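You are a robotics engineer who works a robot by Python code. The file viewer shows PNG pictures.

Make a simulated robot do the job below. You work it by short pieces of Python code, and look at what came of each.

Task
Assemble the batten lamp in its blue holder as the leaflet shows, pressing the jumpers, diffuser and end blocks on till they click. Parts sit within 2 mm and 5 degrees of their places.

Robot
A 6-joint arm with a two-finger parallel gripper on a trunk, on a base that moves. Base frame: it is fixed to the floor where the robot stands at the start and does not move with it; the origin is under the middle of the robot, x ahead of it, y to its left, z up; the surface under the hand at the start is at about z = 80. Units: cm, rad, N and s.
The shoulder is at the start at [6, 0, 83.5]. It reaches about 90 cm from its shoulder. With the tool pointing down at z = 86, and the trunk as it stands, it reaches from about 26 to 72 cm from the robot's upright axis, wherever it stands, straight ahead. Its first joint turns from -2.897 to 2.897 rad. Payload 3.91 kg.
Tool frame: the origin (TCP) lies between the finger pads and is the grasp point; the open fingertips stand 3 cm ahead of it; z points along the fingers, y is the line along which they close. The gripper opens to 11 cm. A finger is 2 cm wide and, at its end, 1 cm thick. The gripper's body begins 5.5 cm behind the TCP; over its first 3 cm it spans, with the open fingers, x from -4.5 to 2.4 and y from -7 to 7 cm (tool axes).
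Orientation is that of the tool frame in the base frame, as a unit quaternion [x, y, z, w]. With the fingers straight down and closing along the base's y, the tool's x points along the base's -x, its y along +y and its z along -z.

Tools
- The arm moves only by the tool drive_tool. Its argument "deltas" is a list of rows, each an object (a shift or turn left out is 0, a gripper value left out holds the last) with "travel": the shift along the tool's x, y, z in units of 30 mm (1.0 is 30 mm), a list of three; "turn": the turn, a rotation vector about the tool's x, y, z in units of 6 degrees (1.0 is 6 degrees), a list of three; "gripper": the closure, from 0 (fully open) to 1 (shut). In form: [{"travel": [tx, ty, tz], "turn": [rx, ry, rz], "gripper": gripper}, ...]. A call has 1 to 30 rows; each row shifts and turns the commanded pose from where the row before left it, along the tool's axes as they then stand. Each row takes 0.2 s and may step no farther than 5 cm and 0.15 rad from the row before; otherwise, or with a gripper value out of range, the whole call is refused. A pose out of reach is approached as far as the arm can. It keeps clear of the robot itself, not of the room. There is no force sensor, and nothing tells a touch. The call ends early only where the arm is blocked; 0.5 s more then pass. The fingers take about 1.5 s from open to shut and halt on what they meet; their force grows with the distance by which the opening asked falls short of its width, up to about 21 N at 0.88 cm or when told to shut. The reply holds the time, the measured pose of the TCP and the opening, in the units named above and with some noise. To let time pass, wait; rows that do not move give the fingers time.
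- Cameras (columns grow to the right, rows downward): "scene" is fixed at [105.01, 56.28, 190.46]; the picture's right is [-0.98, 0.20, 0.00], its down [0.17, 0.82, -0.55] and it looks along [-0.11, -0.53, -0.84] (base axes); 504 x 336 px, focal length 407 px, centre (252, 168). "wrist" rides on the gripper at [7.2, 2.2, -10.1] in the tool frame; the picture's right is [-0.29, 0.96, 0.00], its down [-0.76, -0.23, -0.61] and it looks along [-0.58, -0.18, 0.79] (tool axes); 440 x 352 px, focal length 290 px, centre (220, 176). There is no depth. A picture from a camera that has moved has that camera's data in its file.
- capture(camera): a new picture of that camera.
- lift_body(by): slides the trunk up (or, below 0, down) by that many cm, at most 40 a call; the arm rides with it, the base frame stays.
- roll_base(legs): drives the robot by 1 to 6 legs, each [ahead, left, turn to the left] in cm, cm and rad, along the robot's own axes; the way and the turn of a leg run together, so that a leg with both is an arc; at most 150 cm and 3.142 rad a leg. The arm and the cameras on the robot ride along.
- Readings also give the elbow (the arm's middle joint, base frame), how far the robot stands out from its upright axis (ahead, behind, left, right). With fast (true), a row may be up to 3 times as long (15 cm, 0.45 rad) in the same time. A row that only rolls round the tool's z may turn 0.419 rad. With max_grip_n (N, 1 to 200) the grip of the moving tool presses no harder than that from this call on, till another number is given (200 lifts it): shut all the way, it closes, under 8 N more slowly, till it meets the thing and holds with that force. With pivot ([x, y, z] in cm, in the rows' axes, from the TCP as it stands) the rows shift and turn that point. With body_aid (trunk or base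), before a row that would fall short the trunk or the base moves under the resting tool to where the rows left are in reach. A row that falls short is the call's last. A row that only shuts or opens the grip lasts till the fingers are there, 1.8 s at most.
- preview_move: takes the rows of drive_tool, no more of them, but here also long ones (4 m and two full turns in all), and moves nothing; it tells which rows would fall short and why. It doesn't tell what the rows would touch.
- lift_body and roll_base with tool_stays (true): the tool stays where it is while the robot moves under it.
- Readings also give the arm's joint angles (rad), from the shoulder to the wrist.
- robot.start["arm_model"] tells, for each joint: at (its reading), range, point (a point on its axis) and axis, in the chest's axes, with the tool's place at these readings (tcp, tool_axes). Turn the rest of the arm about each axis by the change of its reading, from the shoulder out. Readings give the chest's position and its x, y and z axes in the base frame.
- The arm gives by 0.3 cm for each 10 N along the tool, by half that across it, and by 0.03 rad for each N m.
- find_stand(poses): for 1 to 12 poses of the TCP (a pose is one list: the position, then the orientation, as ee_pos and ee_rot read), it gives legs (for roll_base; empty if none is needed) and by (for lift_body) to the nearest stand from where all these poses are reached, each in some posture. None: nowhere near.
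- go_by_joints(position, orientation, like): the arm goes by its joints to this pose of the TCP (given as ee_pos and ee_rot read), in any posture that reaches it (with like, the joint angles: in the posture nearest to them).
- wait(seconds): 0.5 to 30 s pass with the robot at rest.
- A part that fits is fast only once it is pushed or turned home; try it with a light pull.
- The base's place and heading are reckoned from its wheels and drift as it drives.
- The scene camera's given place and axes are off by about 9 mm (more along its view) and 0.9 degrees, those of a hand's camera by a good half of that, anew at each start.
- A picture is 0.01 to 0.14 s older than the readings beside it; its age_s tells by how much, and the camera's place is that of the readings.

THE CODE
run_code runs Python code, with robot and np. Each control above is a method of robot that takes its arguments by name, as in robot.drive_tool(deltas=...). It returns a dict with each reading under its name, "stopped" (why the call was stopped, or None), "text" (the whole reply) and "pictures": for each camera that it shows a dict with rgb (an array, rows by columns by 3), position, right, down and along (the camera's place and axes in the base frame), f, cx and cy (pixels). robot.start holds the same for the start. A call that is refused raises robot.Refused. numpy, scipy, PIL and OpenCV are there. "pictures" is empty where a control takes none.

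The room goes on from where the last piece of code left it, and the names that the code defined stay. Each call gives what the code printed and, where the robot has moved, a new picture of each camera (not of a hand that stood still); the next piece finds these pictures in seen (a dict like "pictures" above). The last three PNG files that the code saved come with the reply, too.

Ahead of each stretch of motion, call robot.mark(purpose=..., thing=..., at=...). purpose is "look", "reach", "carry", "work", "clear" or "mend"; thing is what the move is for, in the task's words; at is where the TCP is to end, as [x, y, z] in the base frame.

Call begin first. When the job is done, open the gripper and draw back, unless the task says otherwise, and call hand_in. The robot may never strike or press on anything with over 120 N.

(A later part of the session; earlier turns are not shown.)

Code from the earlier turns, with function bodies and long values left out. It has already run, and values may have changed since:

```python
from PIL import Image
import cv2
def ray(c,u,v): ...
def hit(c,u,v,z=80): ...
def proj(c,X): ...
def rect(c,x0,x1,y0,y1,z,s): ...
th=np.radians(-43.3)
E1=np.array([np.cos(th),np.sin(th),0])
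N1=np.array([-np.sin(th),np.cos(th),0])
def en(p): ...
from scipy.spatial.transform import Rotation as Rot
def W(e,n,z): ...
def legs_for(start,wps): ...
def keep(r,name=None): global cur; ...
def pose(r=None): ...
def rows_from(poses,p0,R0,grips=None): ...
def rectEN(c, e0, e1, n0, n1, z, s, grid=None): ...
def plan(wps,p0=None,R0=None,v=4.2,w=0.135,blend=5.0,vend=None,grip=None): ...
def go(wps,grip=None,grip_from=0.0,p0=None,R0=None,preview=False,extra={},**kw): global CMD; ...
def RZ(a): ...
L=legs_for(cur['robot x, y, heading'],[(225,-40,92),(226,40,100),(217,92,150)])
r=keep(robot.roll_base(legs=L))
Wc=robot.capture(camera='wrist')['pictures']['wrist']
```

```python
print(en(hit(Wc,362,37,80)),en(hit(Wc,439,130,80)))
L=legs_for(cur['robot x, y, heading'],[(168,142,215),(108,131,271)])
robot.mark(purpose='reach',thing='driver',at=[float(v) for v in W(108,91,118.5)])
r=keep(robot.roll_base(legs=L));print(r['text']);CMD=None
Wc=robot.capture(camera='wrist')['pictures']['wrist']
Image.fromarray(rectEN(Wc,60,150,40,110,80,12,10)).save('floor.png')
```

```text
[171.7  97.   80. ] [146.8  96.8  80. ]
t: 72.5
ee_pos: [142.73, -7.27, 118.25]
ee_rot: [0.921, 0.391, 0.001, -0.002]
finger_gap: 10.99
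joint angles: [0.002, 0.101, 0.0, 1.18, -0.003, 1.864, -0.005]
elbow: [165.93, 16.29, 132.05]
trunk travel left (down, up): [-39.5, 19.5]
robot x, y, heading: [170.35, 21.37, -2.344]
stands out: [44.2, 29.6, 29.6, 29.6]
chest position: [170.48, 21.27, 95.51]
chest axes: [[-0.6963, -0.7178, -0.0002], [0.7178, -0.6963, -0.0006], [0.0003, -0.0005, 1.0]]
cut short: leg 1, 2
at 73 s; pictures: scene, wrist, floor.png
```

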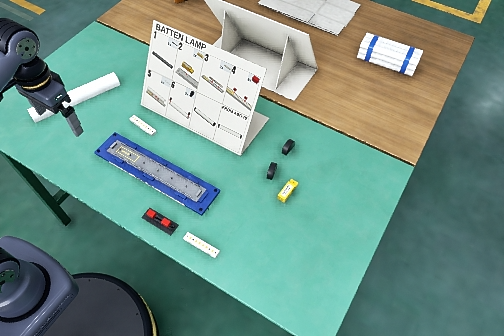

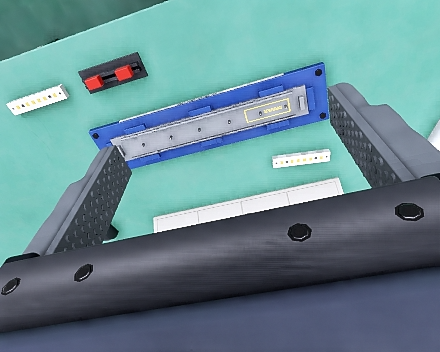

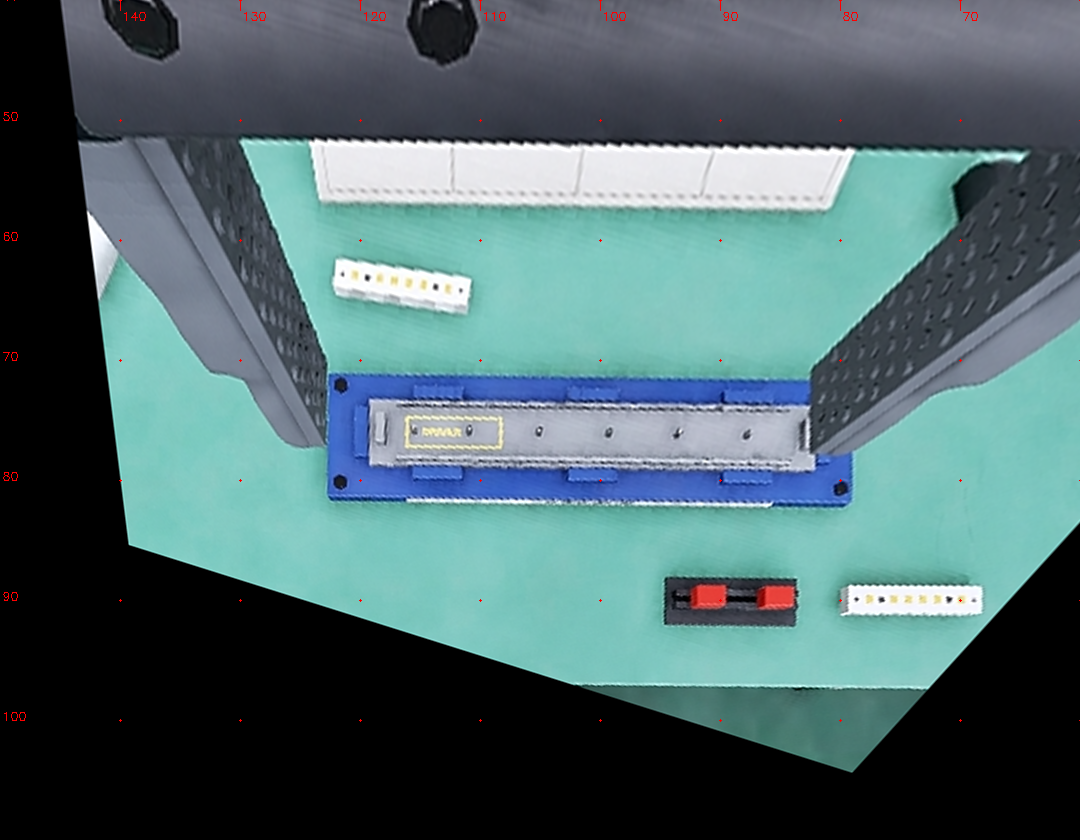

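```python
x,y,h=cur['robot x, y, heading']
L=legs_for([x,y,h],[(98.5,120,-90.5)]);print(L)
robot.mark(purpose='reach',thing='driver',at=[float(v) for v in W(98.5,80.5,118.5)])
r=keep(robot.roll_base(legs=L));print(r['text']);CMD=None
SH={}
def shot(name,n=4):
    rs=[robot.capture(camera='wrist') for i in range(n)]
    cs=[r['pictures']['wrist'] for r in rs];c=dict(cs[-1])
    c['rgb']=np.mean([x['rgb'].astype(float) for x in cs],0).round().astype(np.uint8)
    for k in ('position','right','down','along'): c[k]=np.mean([x[k] for x in cs],0)
    c['keys']=list(rs[-1].keys())
    SH[name]=c;return c
c=shot('stand');print(c['keys'],{k:v for k,v in c.items() if k!='rgb'})
print([robot.capture(camera='wrist')['pictures']['wrist']['position'] for i in range(4)])
Image.fromarray(c['rgb']).resize((1320,1056),Image.LANCZOS).save('w.png')
Image.fromarray(rectEN(c,55,145,40,110,80,12,10)).save('floor.png')
```

```text
[[12.522392398053395, -10.657044298551034, 0.008749460831587008]]
t: 74.2
ee_pos: [127.02, -9.14, 118.16]
ee_rot: [0.919, 0.394, 0.001, -0.002]
finger_gap: 10.99
joint angles: [0.002, 0.101, 0.0, 1.18, -0.003, 1.864, -0.005]
elbow: [149.69, 14.78, 131.81]
trunk travel left (down, up): [-39.5, 19.5]
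robot x, y, heading: [154.24, 19.46, -2.336]
stands out: [44.2, 29.6, 29.6, 29.6]
chest position: [154.53, 19.55, 95.43]
chest axes: [[-0.6906, -0.7232, -0.0003], [0.7232, -0.6906, -0.0004], [0.0001, -0.0005, 1.0]]
['stopped', 'text', 'taken', 'pictures'] {'position': array([133.43,  -5.46, 128.37]), 'right': array([ 0.4938, -0.8695, -0.0042]), 'down': array([-0.69  , -0.3948,  0.6067]), 'along': array([-0.5291, -0.2967, -0.795 ]), 'f': 289.9, 'cx': 220.0, 'cy': 176.0, 'age_s': 0.082, 'keys': ['stopped', 'text', 'taken', 'pictures']}
[array([133.43,  -5.46, 128.37]), array([133.43,  -5.46, 128.37]), array([133.43,  -5.46, 128.37]), array([133.43,  -5.46, 128.37])]
at 74 s; pictures: scene, wrist, w.png, floor.png
```

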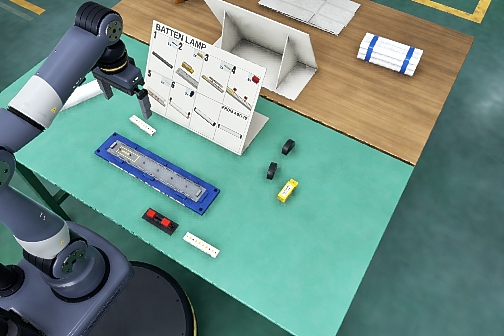

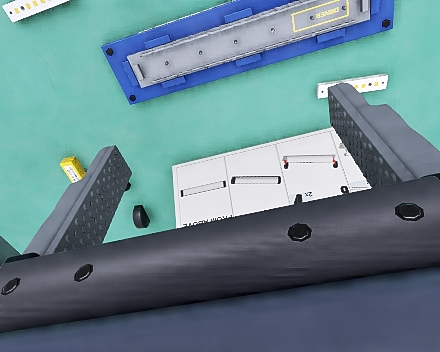

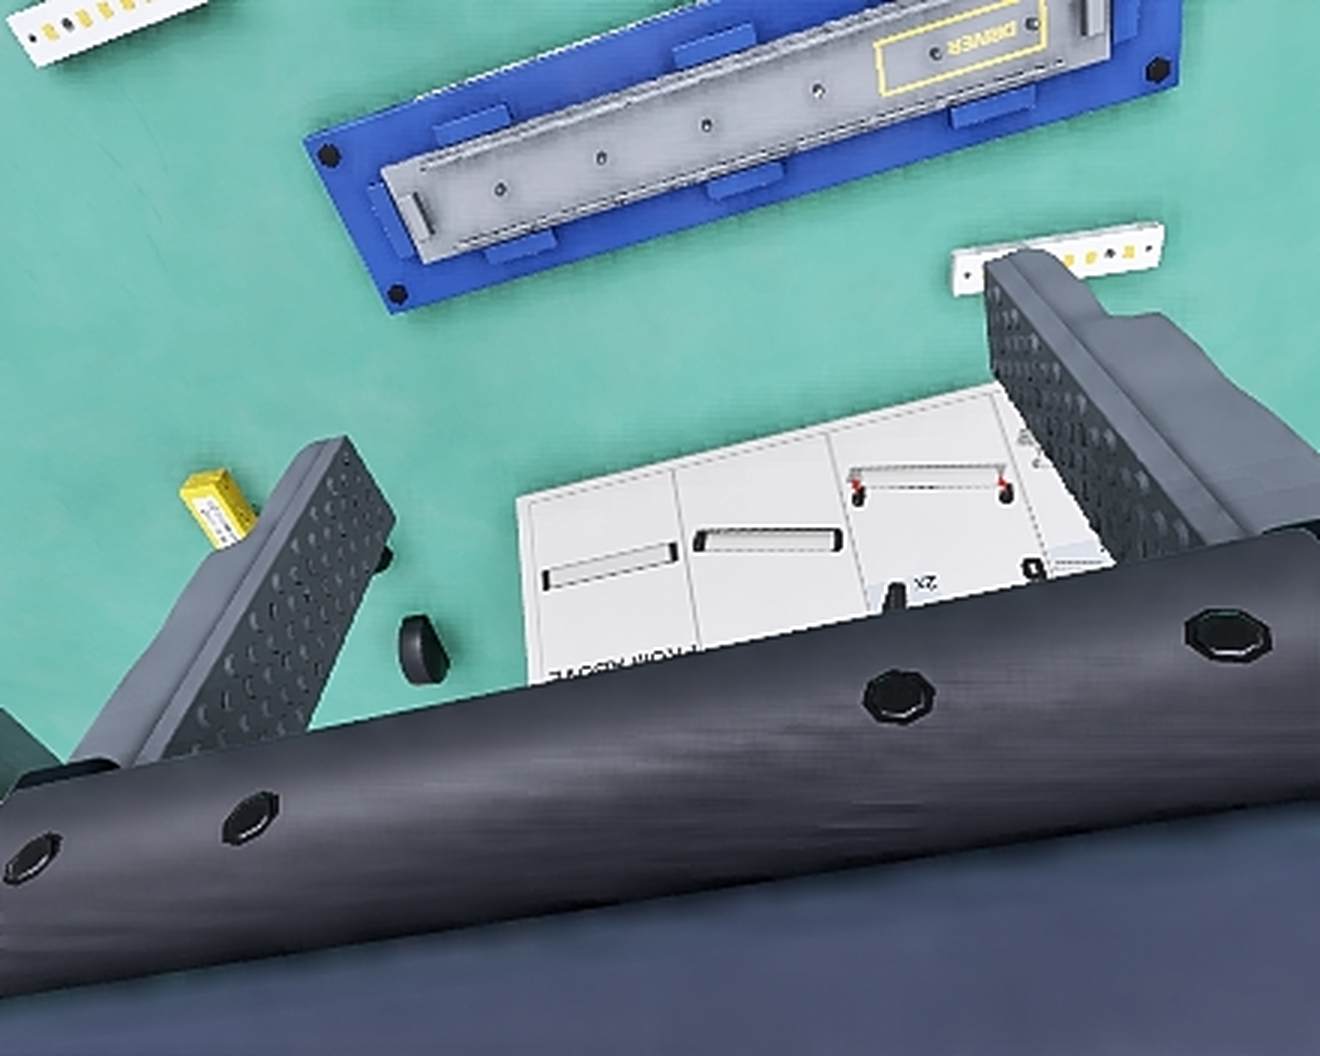

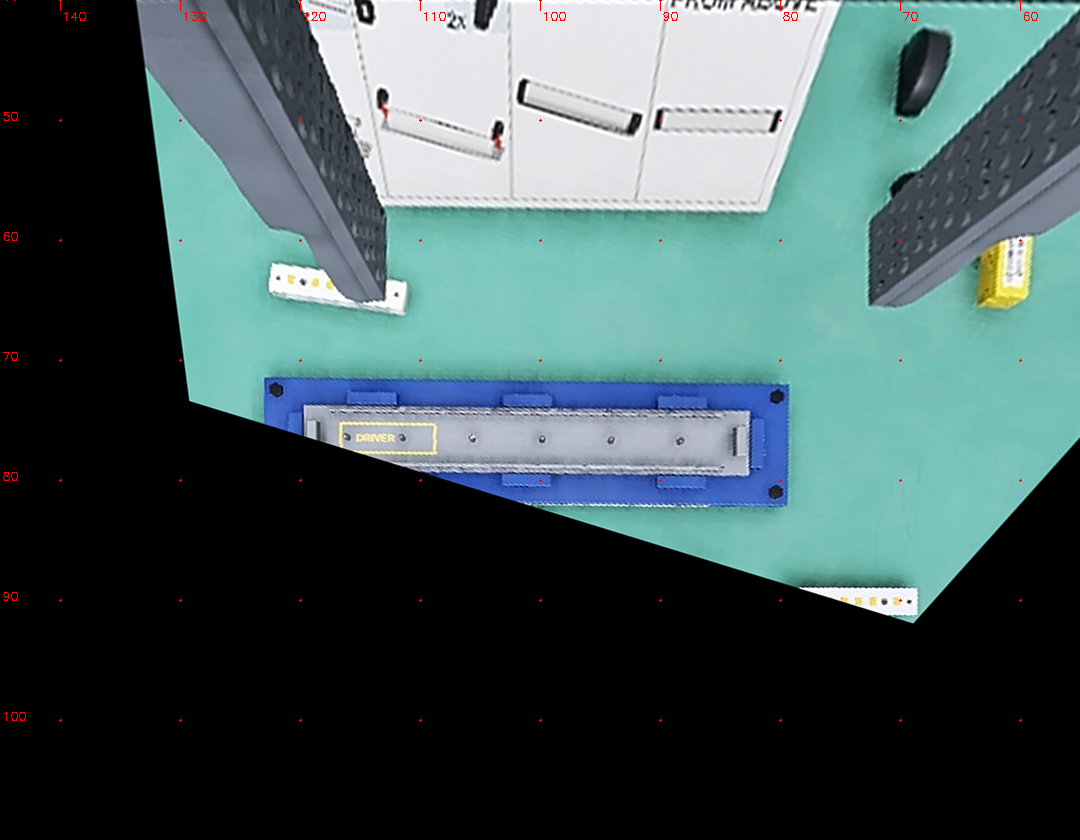

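```python
def toolR(az,pitch=0.0):
    """tool down; camera looks (tool -x points) towards table azimuth az (deg from +e); pitch tips the fingers that way"""
    return RZ(az+np.degrees(th))*Rot.from_quat([0,1,0,0])*Rot.from_rotvec([0,-np.radians(pitch),0])
print((toolR(-90.5).inv()*pose()[1]).as_rotvec())
p,R=pose()
Cn={k:R.inv().apply(SH['stand'][k]) for k in ('right','down','along')};Cp=R.inv().apply(SH['stand']['position']-p);print(Cn,Cp)
def camat(p,R):
    return dict(position=p+R.apply(Cp),right=R.apply(Cn['right']),down=R.apply(Cn['down']),along=R.apply(Cn['along']),f=289.9,cx=220.,cy=176.)
Rl=toolR(-80,30);pl=W(96,60,111)
print(Rl.apply([0,0,1])@N1)
c=camat(pl,Rl)
for q in [(124,42,106),(113,42,106),(81,42,106),(124,50,93),(113,50,93),(81,50,93),(102,57,80)]: print(q,proj(c,W(*q)).round())
go([(pl,Rl)],preview=True)
```

```text
[ 0.0028949   0.00340933 -0.00370409]
{'right': array([-2.89345539e-01,  9.57165236e-01,  4.47142534e-04]), 'down': array([-0.75961698, -0.22933467, -0.60863748]), 'along': array([-0.58241354, -0.17637865,  0.79352867])} [  7.11979738   2.07618781 -10.19178735]
-0.49240387650610407
(124, 42, 106) [489. 153.]
(113, 42, 106) [385. 170.]
(81, 42, 106) [ 91. 218.]
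(124, 50, 93) [484.  -1.]
(113, 50, 93) [372.  18.]
(81, 50, 93) [56. 74.]
(102, 57, 80) [ 239. -122.]
7 every row is in reach
at 74 s; pictures: scene, wrist
```

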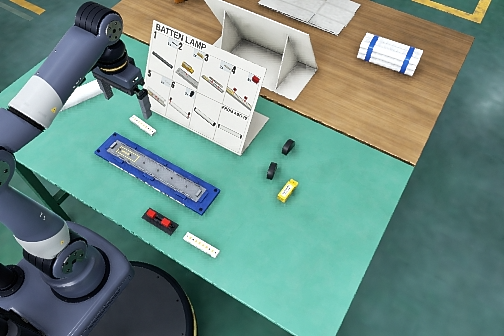

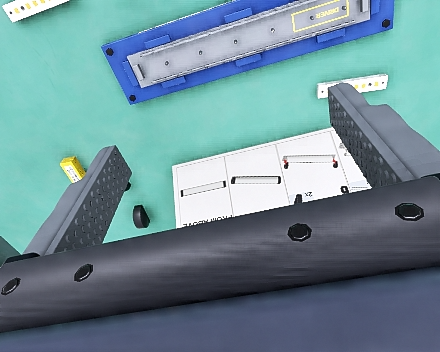

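```python
SH['stand']['tcp']=pose()
def shot(name,n=4):
    rs=[robot.capture(camera='wrist') for i in range(n)]
    cs=[r['pictures']['wrist'] for r in rs];c=dict(cs[-1])
    c['rgb']=np.mean([x['rgb'].astype(float) for x in cs],0).round().astype(np.uint8)
    c['tcp']=pose();c['cmd']=CMD;c['gap']=cur['finger_gap'];c['q']=cur['joint angles'];c['chest']=cur['chest position']
    p,R=c['tcp'];print('cam in tool',R.inv().apply(c['position']-p).round(2),R.inv().apply(c['along']).round(4))
    SH[name]=c;return c
def show(c,fn='w.png',box=None,s=3,flip=False):
    im=c['rgb']
    if box: im=im[box[1]:box[3],box[0]:box[2]]
    im=cv2.resize(im,None,fx=s,fy=s,interpolation=cv2.INTER_CUBIC)
    if flip: im=im[::-1,::-1]
    Image.fromarray(np.ascontiguousarray(im)).save(fn)
pl=W(100,60,111)
robot.mark(purpose='look',thing='leaflet',at=[float(v) for v in pl])
go([(pl,Rl)])
c=shot('leaf');show(c,box=(0,0,400,230),s=4,flip=True)
```

```text
t 76.7 rows 7 at [ 99.78  59.89 111.13] err [-0.24  0.08  0.13] [-0.03 -0.02 -0.11] gap 10.99 q [0.014, 0.365, 0.0, 1.164, 0.11, 1.098, -0.218]
cam in tool [  7.2    2.17 -10.2 ] [-0.5823 -0.1751  0.7939]
at 77 s; pictures: scene, wrist, w.png
```

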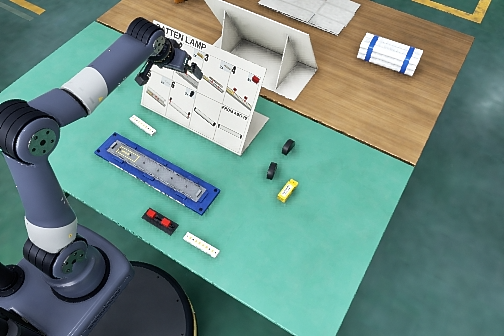

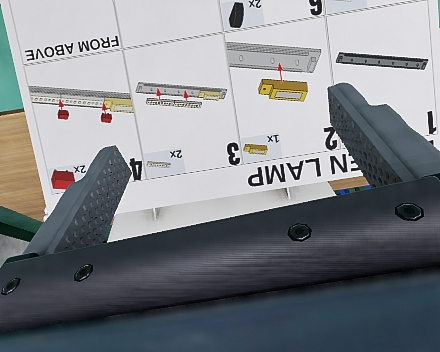

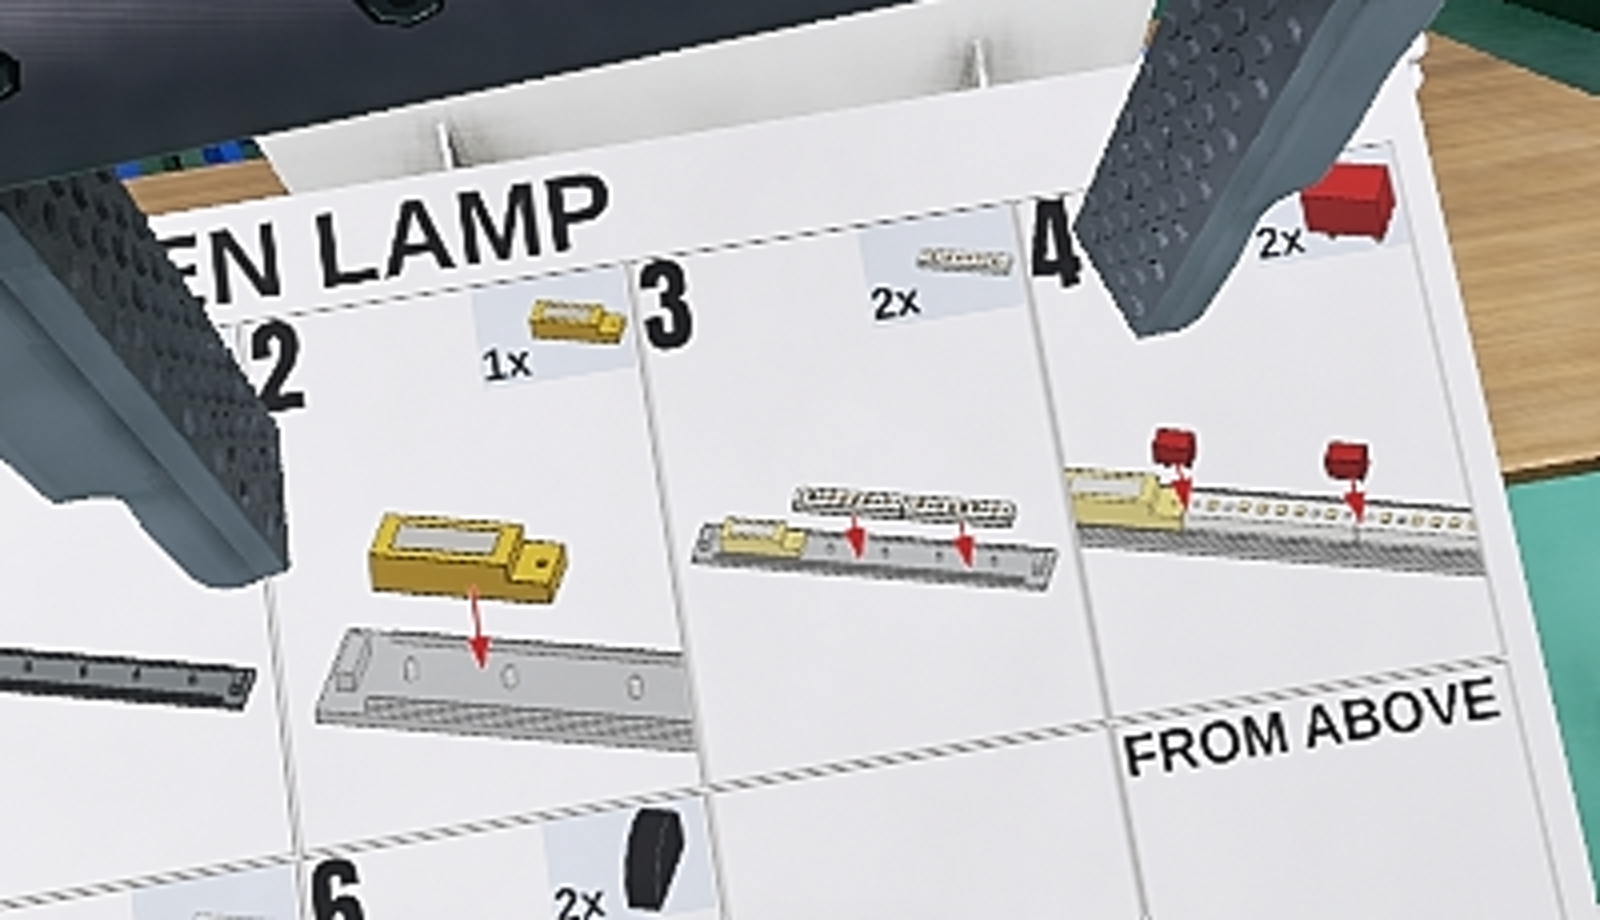

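```python
pa=W(61.3,62.3,92)
robot.mark(purpose='reach',thing='driver',at=[float(v) for v in W(61.3,62.3,83.4)])
wps=[(W(76,66,105),toolR(-87,10)),(pa,toolR(-90))]
go(wps,preview=True)
go(wps,grip=1-5.5/11)
c=shot('drv1');show(c)
```

```text
13 every row is in reach
t 80.3 rows 13 at [61.31 62.24 92.26] err [-0.03 -0.05  0.26] [-0.01 -0.26  0.33] gap 5.46 q [0.621, 1.07, 0.0, 0.496, 0.002, 1.58, -0.632]
cam in tool [  6.97   2.13 -10.05] [-0.5811 -0.1764  0.7944]
at 80 s; pictures: scene, wrist, w.png
```

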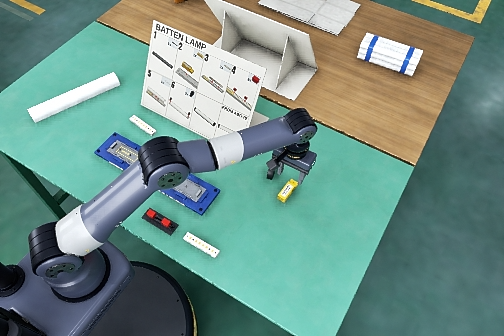

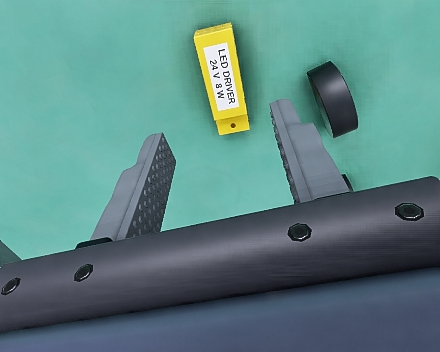

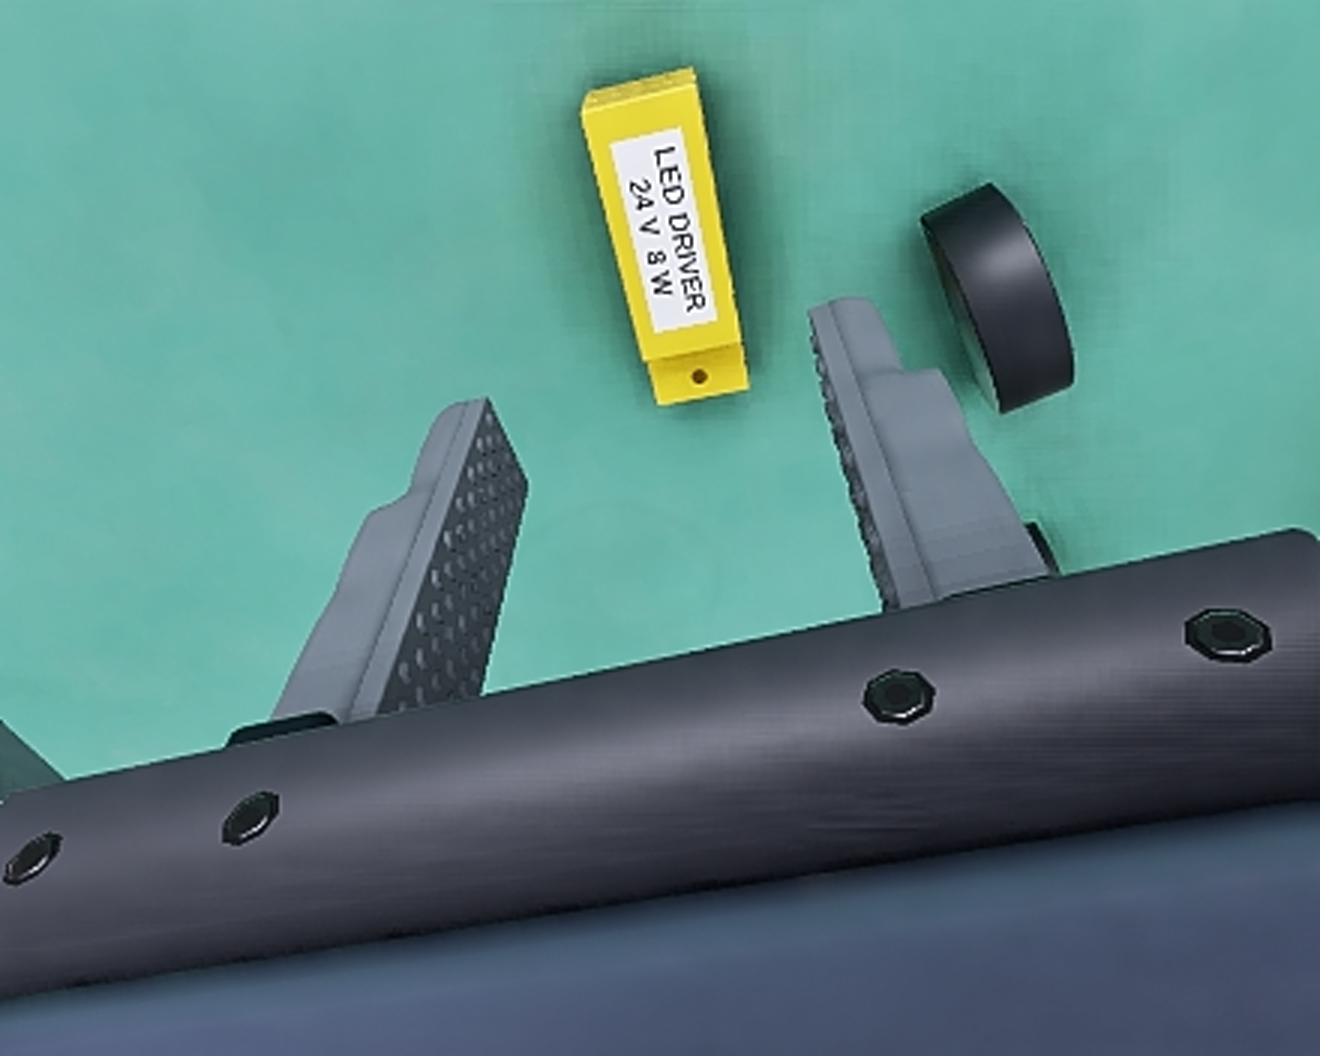

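```python
from scipy.optimize import least_squares
from scipy.ndimage import map_coordinates, gaussian_filter
def zoom(c,box,s=8,fn='z.png',draw=None,pts=None,gamma=1.0,ret=False):
    im=c['rgb'][box[1]:box[3],box[0]:box[2]]
    if gamma!=1: im=(255*(im/255.)**gamma).astype(np.uint8)
    im=cv2.resize(im,None,fx=s,fy=s,interpolation=cv2.INTER_CUBIC)
    st=10 if s>=5 else 20
    for u in range(int(np.ceil(box[0]/st)*st),box[2],st):
        x=(u-box[0])*s;cv2.line(im,(x,0),(x,6),(255,0,255),1);cv2.putText(im,str(u),(x+1,16),0,0.35,(255,0,255),1)
    for v in range(int(np.ceil(box[1]/st)*st),box[3],st):
        y=(v-box[1])*s;cv2.line(im,(0,y),(6,y),(255,0,255),1);cv2.putText(im,str(v),(7,y+4),0,0.35,(255,0,255),1)
    f=lambda q:(int(round(((q[0]-box[0])*s-.5)*16)),int(round(((q[1]-box[1])*s-.5)*16)))
    for seg in (draw or []):
        col=seg[2] if len(seg)>2 else (255,0,0)
        cv2.line(im,f(seg[0]),f(seg[1]),col,1,cv2.LINE_AA,4)
    for q in (pts if pts is not None else []): cv2.circle(im,f(q),32,(255,0,0),-1,cv2.LINE_AA,4)
    if ret: return im
    Image.fromarray(im).save(fn)
def edgepts(c,a,b,rng=2.5,step=1.5,trim=2.0,minmag=4,sign=0):
    """sub-pixel edge points near image segment a-b (pixel centres at +0.5)"""
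    im=c['rgb'].astype(float);a=np.array(a,float);b=np.array(b,float);Ln=np.linalg.norm(b-a);t=(b-a)/Ln;nn=np.array([-t[1],t[0]])
    ss=np.arange(trim,Ln-trim,step);ds=np.arange(-rng-1,rng+1.01,0.25);out=[]
    for s_ in ss:
        q=a+t*s_
        if not(2<q[0]<im.shape[1]-2 and 2<q[1]<im.shape[0]-2): continue
        g=q[None,None]+ds[:,None,None]*nn+np.array([-1,0,1])[None,:,None]*t
        pr=np.stack([map_coordinates(im[...,k],[g[...,1]-.5,g[...,0]-.5],order=1,mode='nearest').mean(1) for k in range(3)],-1)
        d=(pr[4:]-pr[:-4]);m=np.linalg.norm(d,axis=1)
        if sign: m=m*(np.sign(d.sum(1))==sign)
        dd=ds[2:-2];m2=np.where(abs(dd)<=rng,m,0);i=int(np.argmax(m2))
        if m[i]<minmag or i<2 or i>len(m)-3: continue
        w=np.clip(m[i-2:i+3]-0.5*m[i],0,None);out.append(q+nn*(w@dd[i-2:i+3])/w.sum())
    return np.array(out).reshape(-1,2)
def fitline(c,a,b,**k):
    for it in range(2):
        E=edgepts(c,a,b,**k);w=np.ones(len(E))
        for j in range(5):
            m=(E*w[:,None]).sum(0)/w.sum();_,_,V=np.linalg.svd((E-m)*np.sqrt(w)[:,None],full_matrices=False);r_=(E-m)@V[1];w=1/(1+(r_/0.3)**2)
        a=m+V[0]*((np.array(a)-m)@V[0]);b=m+V[0]*((np.array(b)-m)@V[0]);k['rng']=1.25
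    return a,b
def inter(l1,l2):
    h=lambda l:np.cross([*l[0],1],[*l[1],1]);x=np.cross(h(l1),h(l2));return x[:2]/x[2]
c=SH['stand'];d=SH['drv1']
ims=[zoom(c,(50,135,140,260),6,ret=True,gamma=.6),zoom(c,(315,75,405,200),6,ret=True,gamma=.6)]
Image.fromarray(np.hstack(ims)).save('z.png')
ims=[zoom(d,(100,120,190,245),6,ret=True,gamma=.6),zoom(d,(255,85,345,210),6,ret=True,gamma=.6)]
Image.fromarray(np.hstack(ims)).save('z2.png')
zoom(d,(180,15,270,145),8,'z3.png')
```

```text
at 80 s; pictures: z.png, z2.png, z3.png
```

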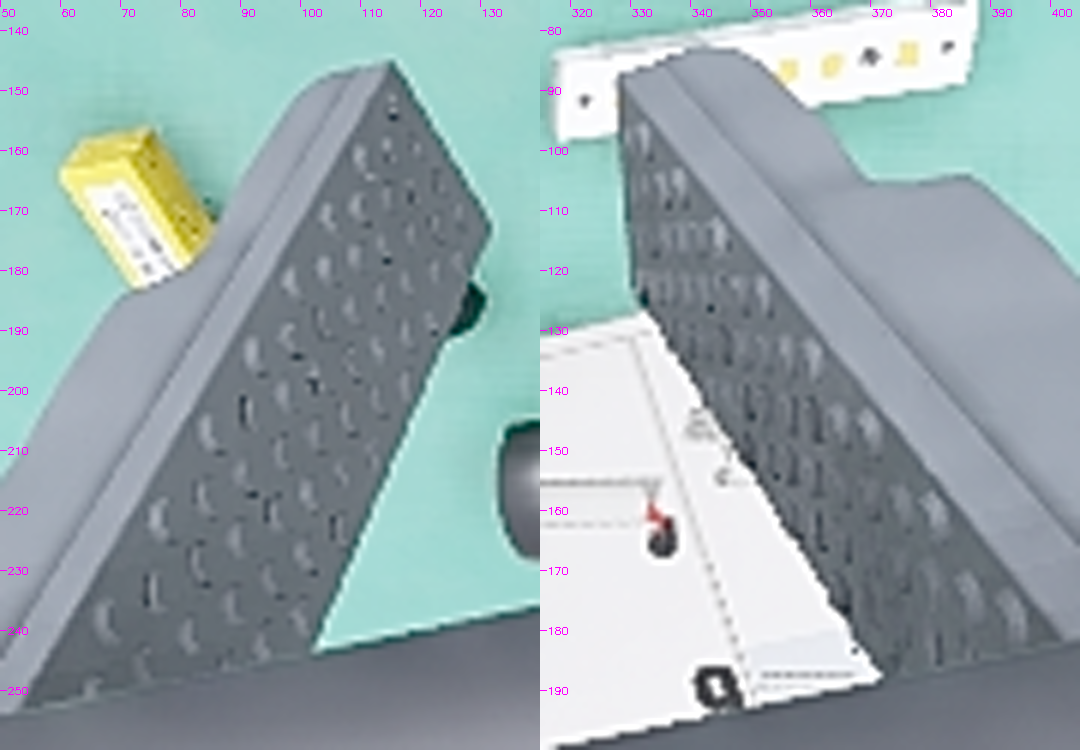

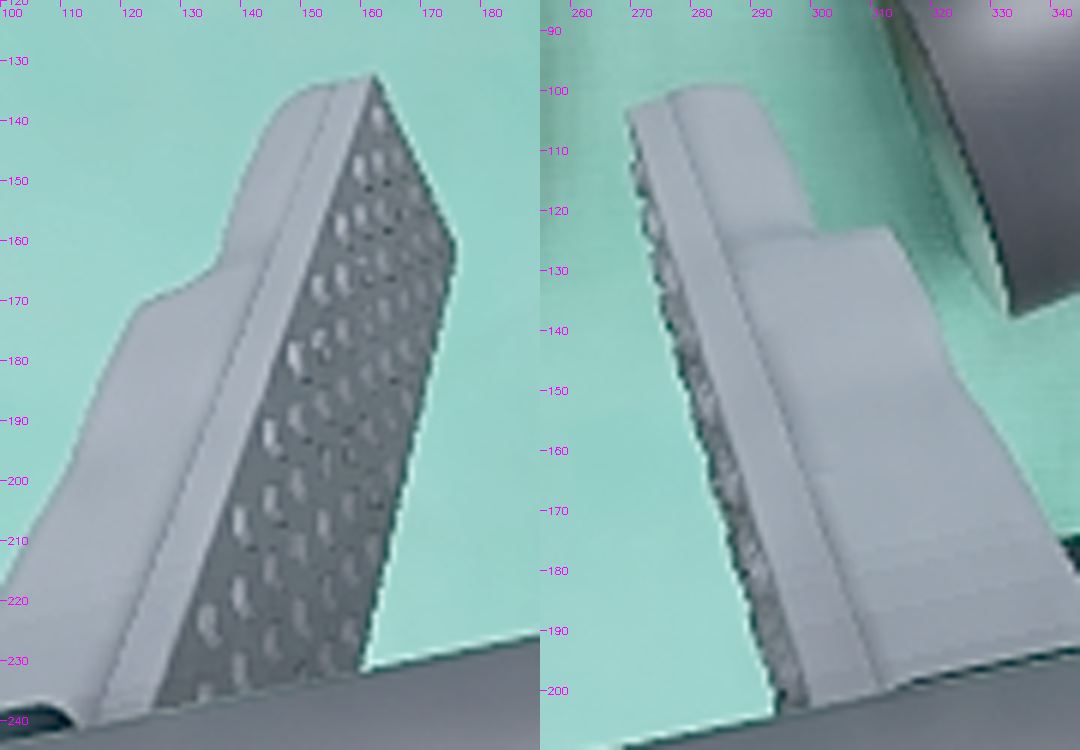

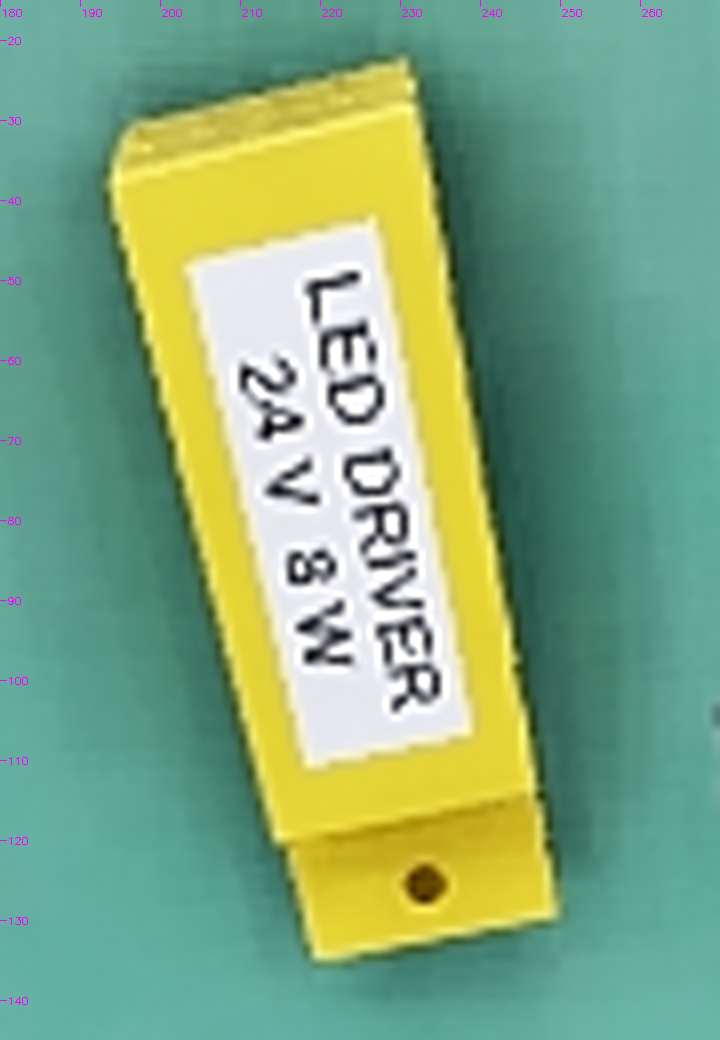

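```python
Cp0=np.array([7.2,2.2,-10.1])
_r=np.array([-0.2891,0.9573,0]);_a=np.array([-0.5815,-0.1756,0.7943]);_r/=np.linalg.norm(_r);_a-=_r*(_a@_r);_a/=np.linalg.norm(_a)
CR0=Rot.from_matrix(np.stack([_r,np.cross(_a,_r),_a],1))
F=289.9
def pj(Xc): 
    Xc=np.asarray(Xc,float);return np.stack([220+F*Xc[...,0]/Xc[...,2],176+F*Xc[...,1]/Xc[...,2]],-1)
def lineres(l,A,B):
    d=B-A;n=np.array([-d[1],d[0]])/np.linalg.norm(d);return [(l[0]-A)@n,(l[1]-A)@n]
FL=[] # (gap, side, kind, line)
c=SH['stand'];d=SH['drv1']
FL+=[(10.99,-1,'near',fitline(c,(115,145.5),(55,251))),(10.99,-1,'tip',fitline(c,(115.2,145),(131.7,172.7))),(10.99,-1,'far',fitline(c,(123,193),(103,242)))]
c2=SH['leaf']
FL+=[(10.99,1,'near',fitline(c,(330,89.5),(400,180))),(10.99,1,'tip',fitline(c,(328.3,100),(330.5,123))),(10.99,1,'far',fitline(c,(332,126),(371,187)))]
FL+=[(5.46,-1,'near',fitline(d,(162,133),(126,236))),(5.46,-1,'tip',fitline(d,(162.3,132.3),(176,161))),(5.46,-1,'far',fitline(d,(176,163),(160,231)))]
FL+=[(5.46,1,'near',fitline(d,(271,108),(299,201),rng=1.5)),(5.46,1,'far',fitline(d,(276,141),(294,203))),(5.46,1,'ytip',fitline(d,(269.3,103.3),(277,100.8),trim=1,step=.7))]
body=fitline(d,(165,231),(290,205));
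def fres(cp,cr,hw,zt):
    res=[]
    P_=lambda X:pj(cr.inv().apply(np.array(X)-cp))
    for g,s,k,l in FL:
        y=s*g/2
        A,B={'near':([hw,y,zt],[hw,y,0]),'far':([-hw,y,zt],[-hw,y,0]),'tip':([hw,y,zt],[-hw,y,zt]),'ytip':([hw,y,zt],[hw,y+s,zt])}[k]
        res+=lineres(l,P_(A),P_(B))
    return res
def f(x):
    cp=Cp0+x[:3];cr=CR0*Rot.from_rotvec(x[3:6])
    res=fres(cp,cr,x[6],3.0)
    res+=lineres(body,pj(cr.inv().apply(np.array([x[7],-3,-5.5])-cp)),pj(cr.inv().apply(np.array([x[7],3,-5.5])-cp)))
    return np.concatenate([np.array(res)/0.3,x[:3]/0.4,x[3:6]/0.008])
s=least_squares(f,[0,0,0,0,0,0,1,2.4],loss='soft_l1');print(s.x.round(4),np.degrees(s.x[3:6]).round(2),(s.fun*.3).round(2))
print(np.sqrt(np.diag(np.linalg.inv(s.jac.T@s.jac))).round(4))
CP=Cp0+s.x[:3];CR=CR0*Rot.from_rotvec(s.x[3:6]);print(CP)
```

```text
[-0.2593  0.0706 -0.1127  0.0052 -0.0084 -0.0063  0.9569  2.3432] [ 0.3  -0.48 -0.36] [-0.28 -0.11 -0.37 -0.39 -0.29 -0.29  0.06  0.12  0.09 -0.07 -0.03  0.01
  0.53  1.05  0.64  0.71  0.58  0.83 -1.48 -2.23  0.02 -0.04  0.43 -0.17
 -0.04  0.03 -0.19  0.05 -0.08  0.19 -0.31 -0.24]
[0.0308 0.0358 0.0366 0.0025 0.0028 0.0017 0.0088 0.0368]
[  6.94066172   2.27061083 -10.21267093]
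at 80 s; pictures: none, as the robot has not moved
```

```python
def toolpose(c):
    p,R=c['tcp']
    Rc=Rot.from_matrix(np.stack([c['right'],c['down'],c['along']],1))*CR0.inv()
    pc=c['position']-Rc.apply(Cp0)
    return (p+pc)/2,Rot.concatenate([R,Rc]).mean()
def cam(p,R,rgb=None):
    M=(R*CR).as_matrix();return dict(position=p+R.apply(CP),right=M[:,0],down=M[:,1],along=M[:,2],f=F,cx=220.,cy=176.,rgb=rgb)
def cal(name):
    c=SH[name];return cam(*toolpose(c),c['rgb'])
def EN(p): p=np.asarray(p);return np.stack([p@E1,p@N1,p[...,2]],-1)
def OBJ(e,n,z,az):
    return W(e,n,z),RZ(az+np.degrees(th))
c=cal('drv1')
obs=np.array([(197,30.3),(230.7,22.3),(193.5,37.2),(232,27.8),(214.2,120.3),(246.8,114.2),(219.2,135.3),(249.8,129.3),(233,125.5)])
def drvpts(w,L,L1,H,h,hx): # origin: tall end, bottom centre; x towards the step
    return np.array([(0,-w/2,0),(0,w/2,0),(0,-w/2,H),(0,w/2,H),(L1,-w/2,H),(L1,w/2,H),(L,-w/2,h),(L,w/2,h),(hx,0,h)])
def f(x):
    o,R=OBJ(x[0],x[1],80,x[2]);return (proj(c,o+R.apply(drvpts(*x[3:])))-obs).ravel()
s=least_squares(f,[61,66,-90,2.5,8,6,2,1.2,7]);print(s.x.round(3),s.fun.round(2))
print(np.sqrt(np.diag(np.linalg.inv(s.jac.T@s.jac))).round(3)*.3)
c=cal('stand')
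print([EN(hit(c,u,v,80)).round(2) for u,v in [(75.3,156),(62.5,159.5)]],[EN(hit(c,u,v,80+s.x[6])).round(2) for u,v in [(59.7,163.5),(71,160.5)]])
print(EN(toolpose(SH['drv1'])[0]),EN(CMD[0]))
```

```text
[ 61.801  65.603 -94.289   2.491   7.633   5.976   2.227   1.604   7.011] [-0.66  0.01  0.37 -0.33  0.31 -0.02 -0.12  0.35  0.34  0.06  0.03 -0.15
  0.06 -0.14 -0.23  0.16 -0.12  0.03]
[0.0105 0.0123 0.1386 0.018  0.1317 0.0396 0.0921 0.2478 0.126 ]
[array([63.21, 65.66, 80.  ]), array([60.21, 65.67, 80.  ])] [array([60.98, 66.01, 82.23]), array([63.53, 65.99, 82.23])]
[61.27661836 62.13307216 92.23510905] [61.3 62.3 92. ]
at 80 s; pictures: none, as the robot has not moved
```

```python
o,R=OBJ(61.8,65.6,80,-94.3);pg=o+R.apply([3.4,0,4.0])+N1*0.1
robot.mark(purpose='reach',thing='driver',at=[float(v) for v in pg])
go([(pg,toolR(-94.3))],grip=1-4.2/11,v=3)
c=shot('drv2');zoom(c,(130,40,330,240),5)
```

```text
t 81.8 rows 5 at [61.53 62.1  84.24] err [-0.15 -0.14  0.24] [ 0.19 -0.17  0.42] gap 4.18 q [0.616, 1.126, 0.0, 0.63, -0.002, 1.391, -0.555]
cam in tool [  7.08   2.1  -10.01] [-0.5809 -0.1764  0.7946]
at 82 s; pictures: scene, wrist, z.png
```

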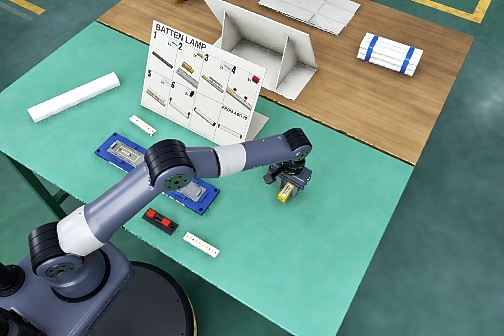

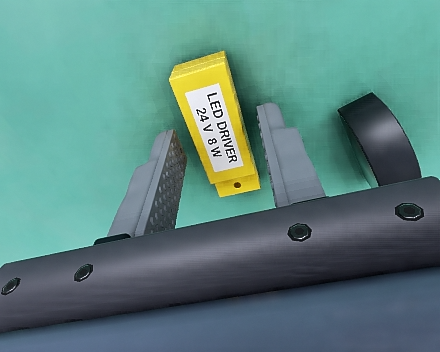

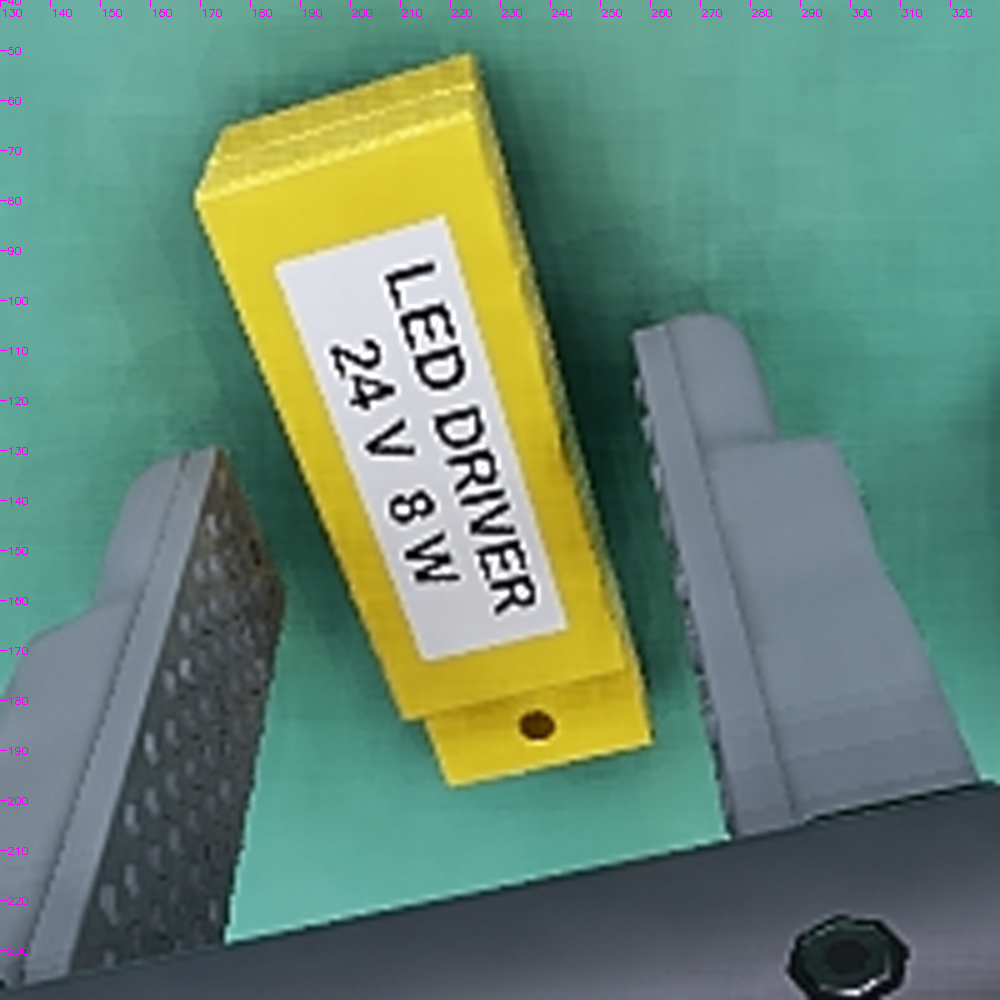

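```python
obs2=np.array([(175,65.5),(224.2,50.3),(168.7,79.8),(225.5,62.8),(210.3,184),(255,173.7),(219.8,197.5),(260.6,188.3),(237.4,185)])
lab1=np.array([(203.2,47.8),(226.7,42.2),(218,111.2),(239,106.7)]);lab2=np.array([(184.8,93.2),(218.6,83),(214.5,172.3),(243.5,165.5)])
def labpts(lw,a,b,H): return np.array([(a,-lw/2,H+.02),(a,lw/2,H+.02),(b,-lw/2,H+.02),(b,lw/2,H+.02)])
c1,c2=cal('drv1'),cal('drv2')
def f(x):
    o,R=OBJ(x[0],x[1],x[9],x[2]);X=o+R.apply(np.vstack([drvpts(*x[3:9]),labpts(*x[10:13],x[6])]))
    c2b=dict(c2);c2b['position']=c2['position']+x[13:16]
    dR=Rot.from_rotvec(x[16:19])
    for k in('right','down','along'): c2b[k]=dR.apply(c2[k])
    return np.concatenate([(proj(c1,X)-np.vstack([obs,lab1])).ravel()/.3,(proj(c2b,X)-np.vstack([obs2,lab2])).ravel()/.3,x[13:16]/.08,x[16:19]/.002])
s=least_squares(f,[61,66,-90,2.5,8,6,2,1.2,7,80,1.5,1,5,0,0,0,0,0,0]);print(s.x.round(3),(s.fun*.3).round(2))
print(np.sqrt(np.diag(np.linalg.inv(s.jac.T@s.jac))).round(3))
o,R=OBJ(s.x[0],s.x[1],s.x[9],s.x[2]);p,Rt=toolpose(SH['drv2'])
print('driver in tool',Rt.inv().apply(o+R.apply([[0,0,0],[7.8,0,0]])-p))
```

```text
[ 6.1731e+01  6.5479e+01 -9.4345e+01  2.6110e+00  8.0710e+00  6.1960e+00
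  2.1950e+00  1.2780e+00  7.4140e+00  7.9279e+01  1.6370e+00  7.6800e-01
  5.4660e+00  2.6000e-02 -2.4000e-02  4.0000e-03 -1.0000e-03 -1.0000e-03
 -0.0000e+00] [-1.08  0.32  0.49 -0.11 -0.02 -0.02 -0.03  0.29 -0.01  0.06  0.02 -0.2
  0.13 -0.11 -0.21  0.22 -0.08  0.04  0.16 -0.17  0.29 -0.    0.21 -0.35
  0.06 -0.    0.19 -0.1   0.34 -0.16 -0.06 -0.   -0.84  0.13  0.04 -0.05
  0.2   0.1   0.01 -0.24 -0.22  0.19 -0.18  0.04  0.01 -0.19  0.32  0.14
  0.24  0.02  0.07  0.11  0.1  -0.09  0.01 -0.19 -0.17 -0.02]
[0.021 0.039 0.086 0.032 0.098 0.074 0.053 0.079 0.092 0.265 0.023 0.014
 0.065 0.027 0.028 0.08  0.002 0.002 0.001]
driver in tool [[ 3.41468124  0.02478842  4.92968621]
 [-4.38505882 -0.02798011  4.89404272]]
at 82 s; pictures: none, as the robot has not moved
```

```python
DRV=s.x.copy()
pg=CMD[0]+np.array([0,0,-0.8])
robot.mark(purpose='reach',thing='driver',at=[float(v) for v in pg])
go([(pg,CMD[1])],v=1,grip=1-3.4/11)
r=keep(robot.drive_tool(deltas=[{'gripper':1.0}]));print(r['text'])
c=shot('drv3');zoom(c,(130,40,330,240),5)
```

```text
t 82.5 rows 2 at [61.44 62.25 83.37] err [-0.11  0.03  0.17] [ 0.23 -0.28 -0.2 ] gap 3.37 q [0.618, 1.133, 0.0, 0.641, -0.002, 1.374, -0.546]
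t: 83.3
ee_pos: [87.37, 3.2, 83.42]
ee_rot: [0.932, 0.361, 0.0, 0.001]
finger_gap: 2.56
joint angles: [0.62, 1.129, 0.0, 0.646, 0.002, 1.367, -0.55]
elbow: [118.99, 9.19, 113.67]
joints allow a turn about the tool's z of: [3.491, -2.443]
trunk travel left (down, up): [-39.5, 19.5]
robot x, y, heading: [154.24, 19.46, -2.336]
stands out: [63.5, 29.6, 29.6, 42.9]
chest position: [154.14, 19.58, 95.47]
chest axes: [[-0.6906, -0.7233, -0.001], [0.7233, -0.6906, 0.0005], [-0.001, -0.0004, 1.0]]
cam in tool [  7.05   2.28 -10.26] [-0.5805 -0.1776  0.7947]
at 83 s; pictures: scene, wrist, z.png
```

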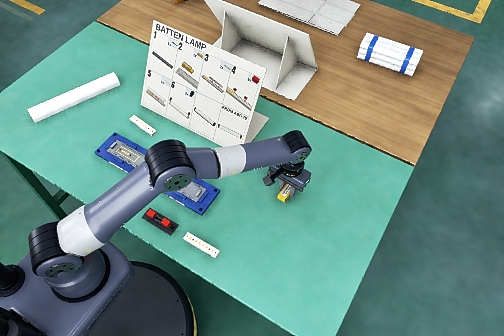

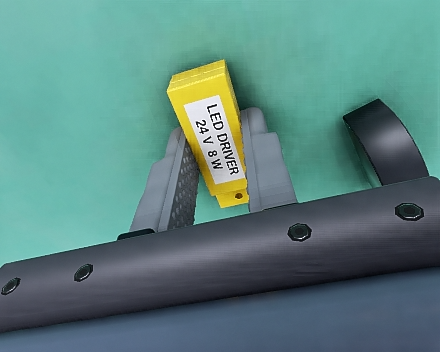

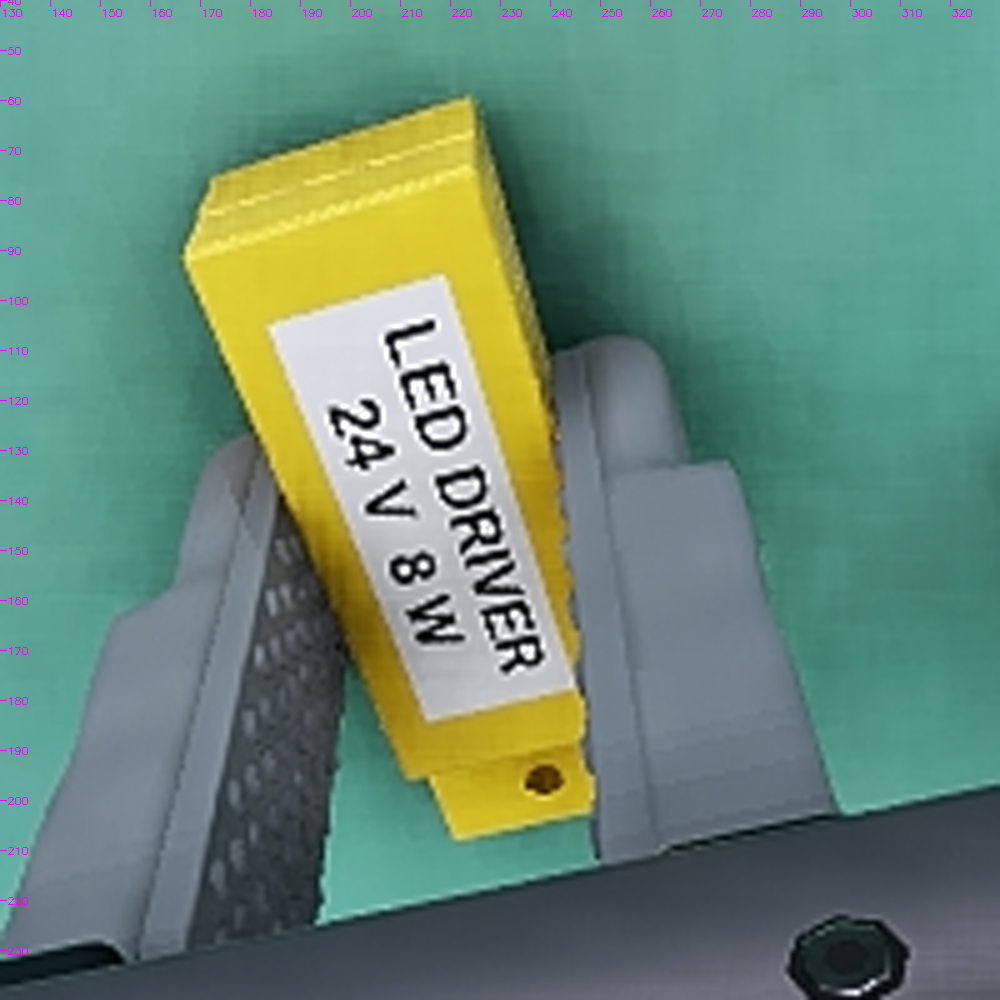

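```python
c=cal('stand')
zoom(c,(95,20,255,110),9,'z.png');zoom(c,(245,0,405,70),9,'z2.png')
for q in [(501,189),(601.5,158),(707,125),(818,90),(936,53),(1032,23)]: print(EN(hit(c,q[0]/3,q[1]/3,80.8)).round(2))
for q in [(329,155),(398,294),(1158,69)]: print(EN(hit(c,q[0]/3,q[1]/3,80.2)).round(2))
```

```text
[88.29 77.16 80.8 ]
[93.93 77.08 80.8 ]
[99.59 77.02 80.8 ]
[105.28  76.97  80.8 ]
[111.04  76.92  80.8 ]
[115.52  76.87  80.8 ]
[80.12 81.28 80.2 ]
[80.04 73.32 80.2 ]
[121.52  72.89  80.2 ]
at 83 s; pictures: z.png, z2.png
```

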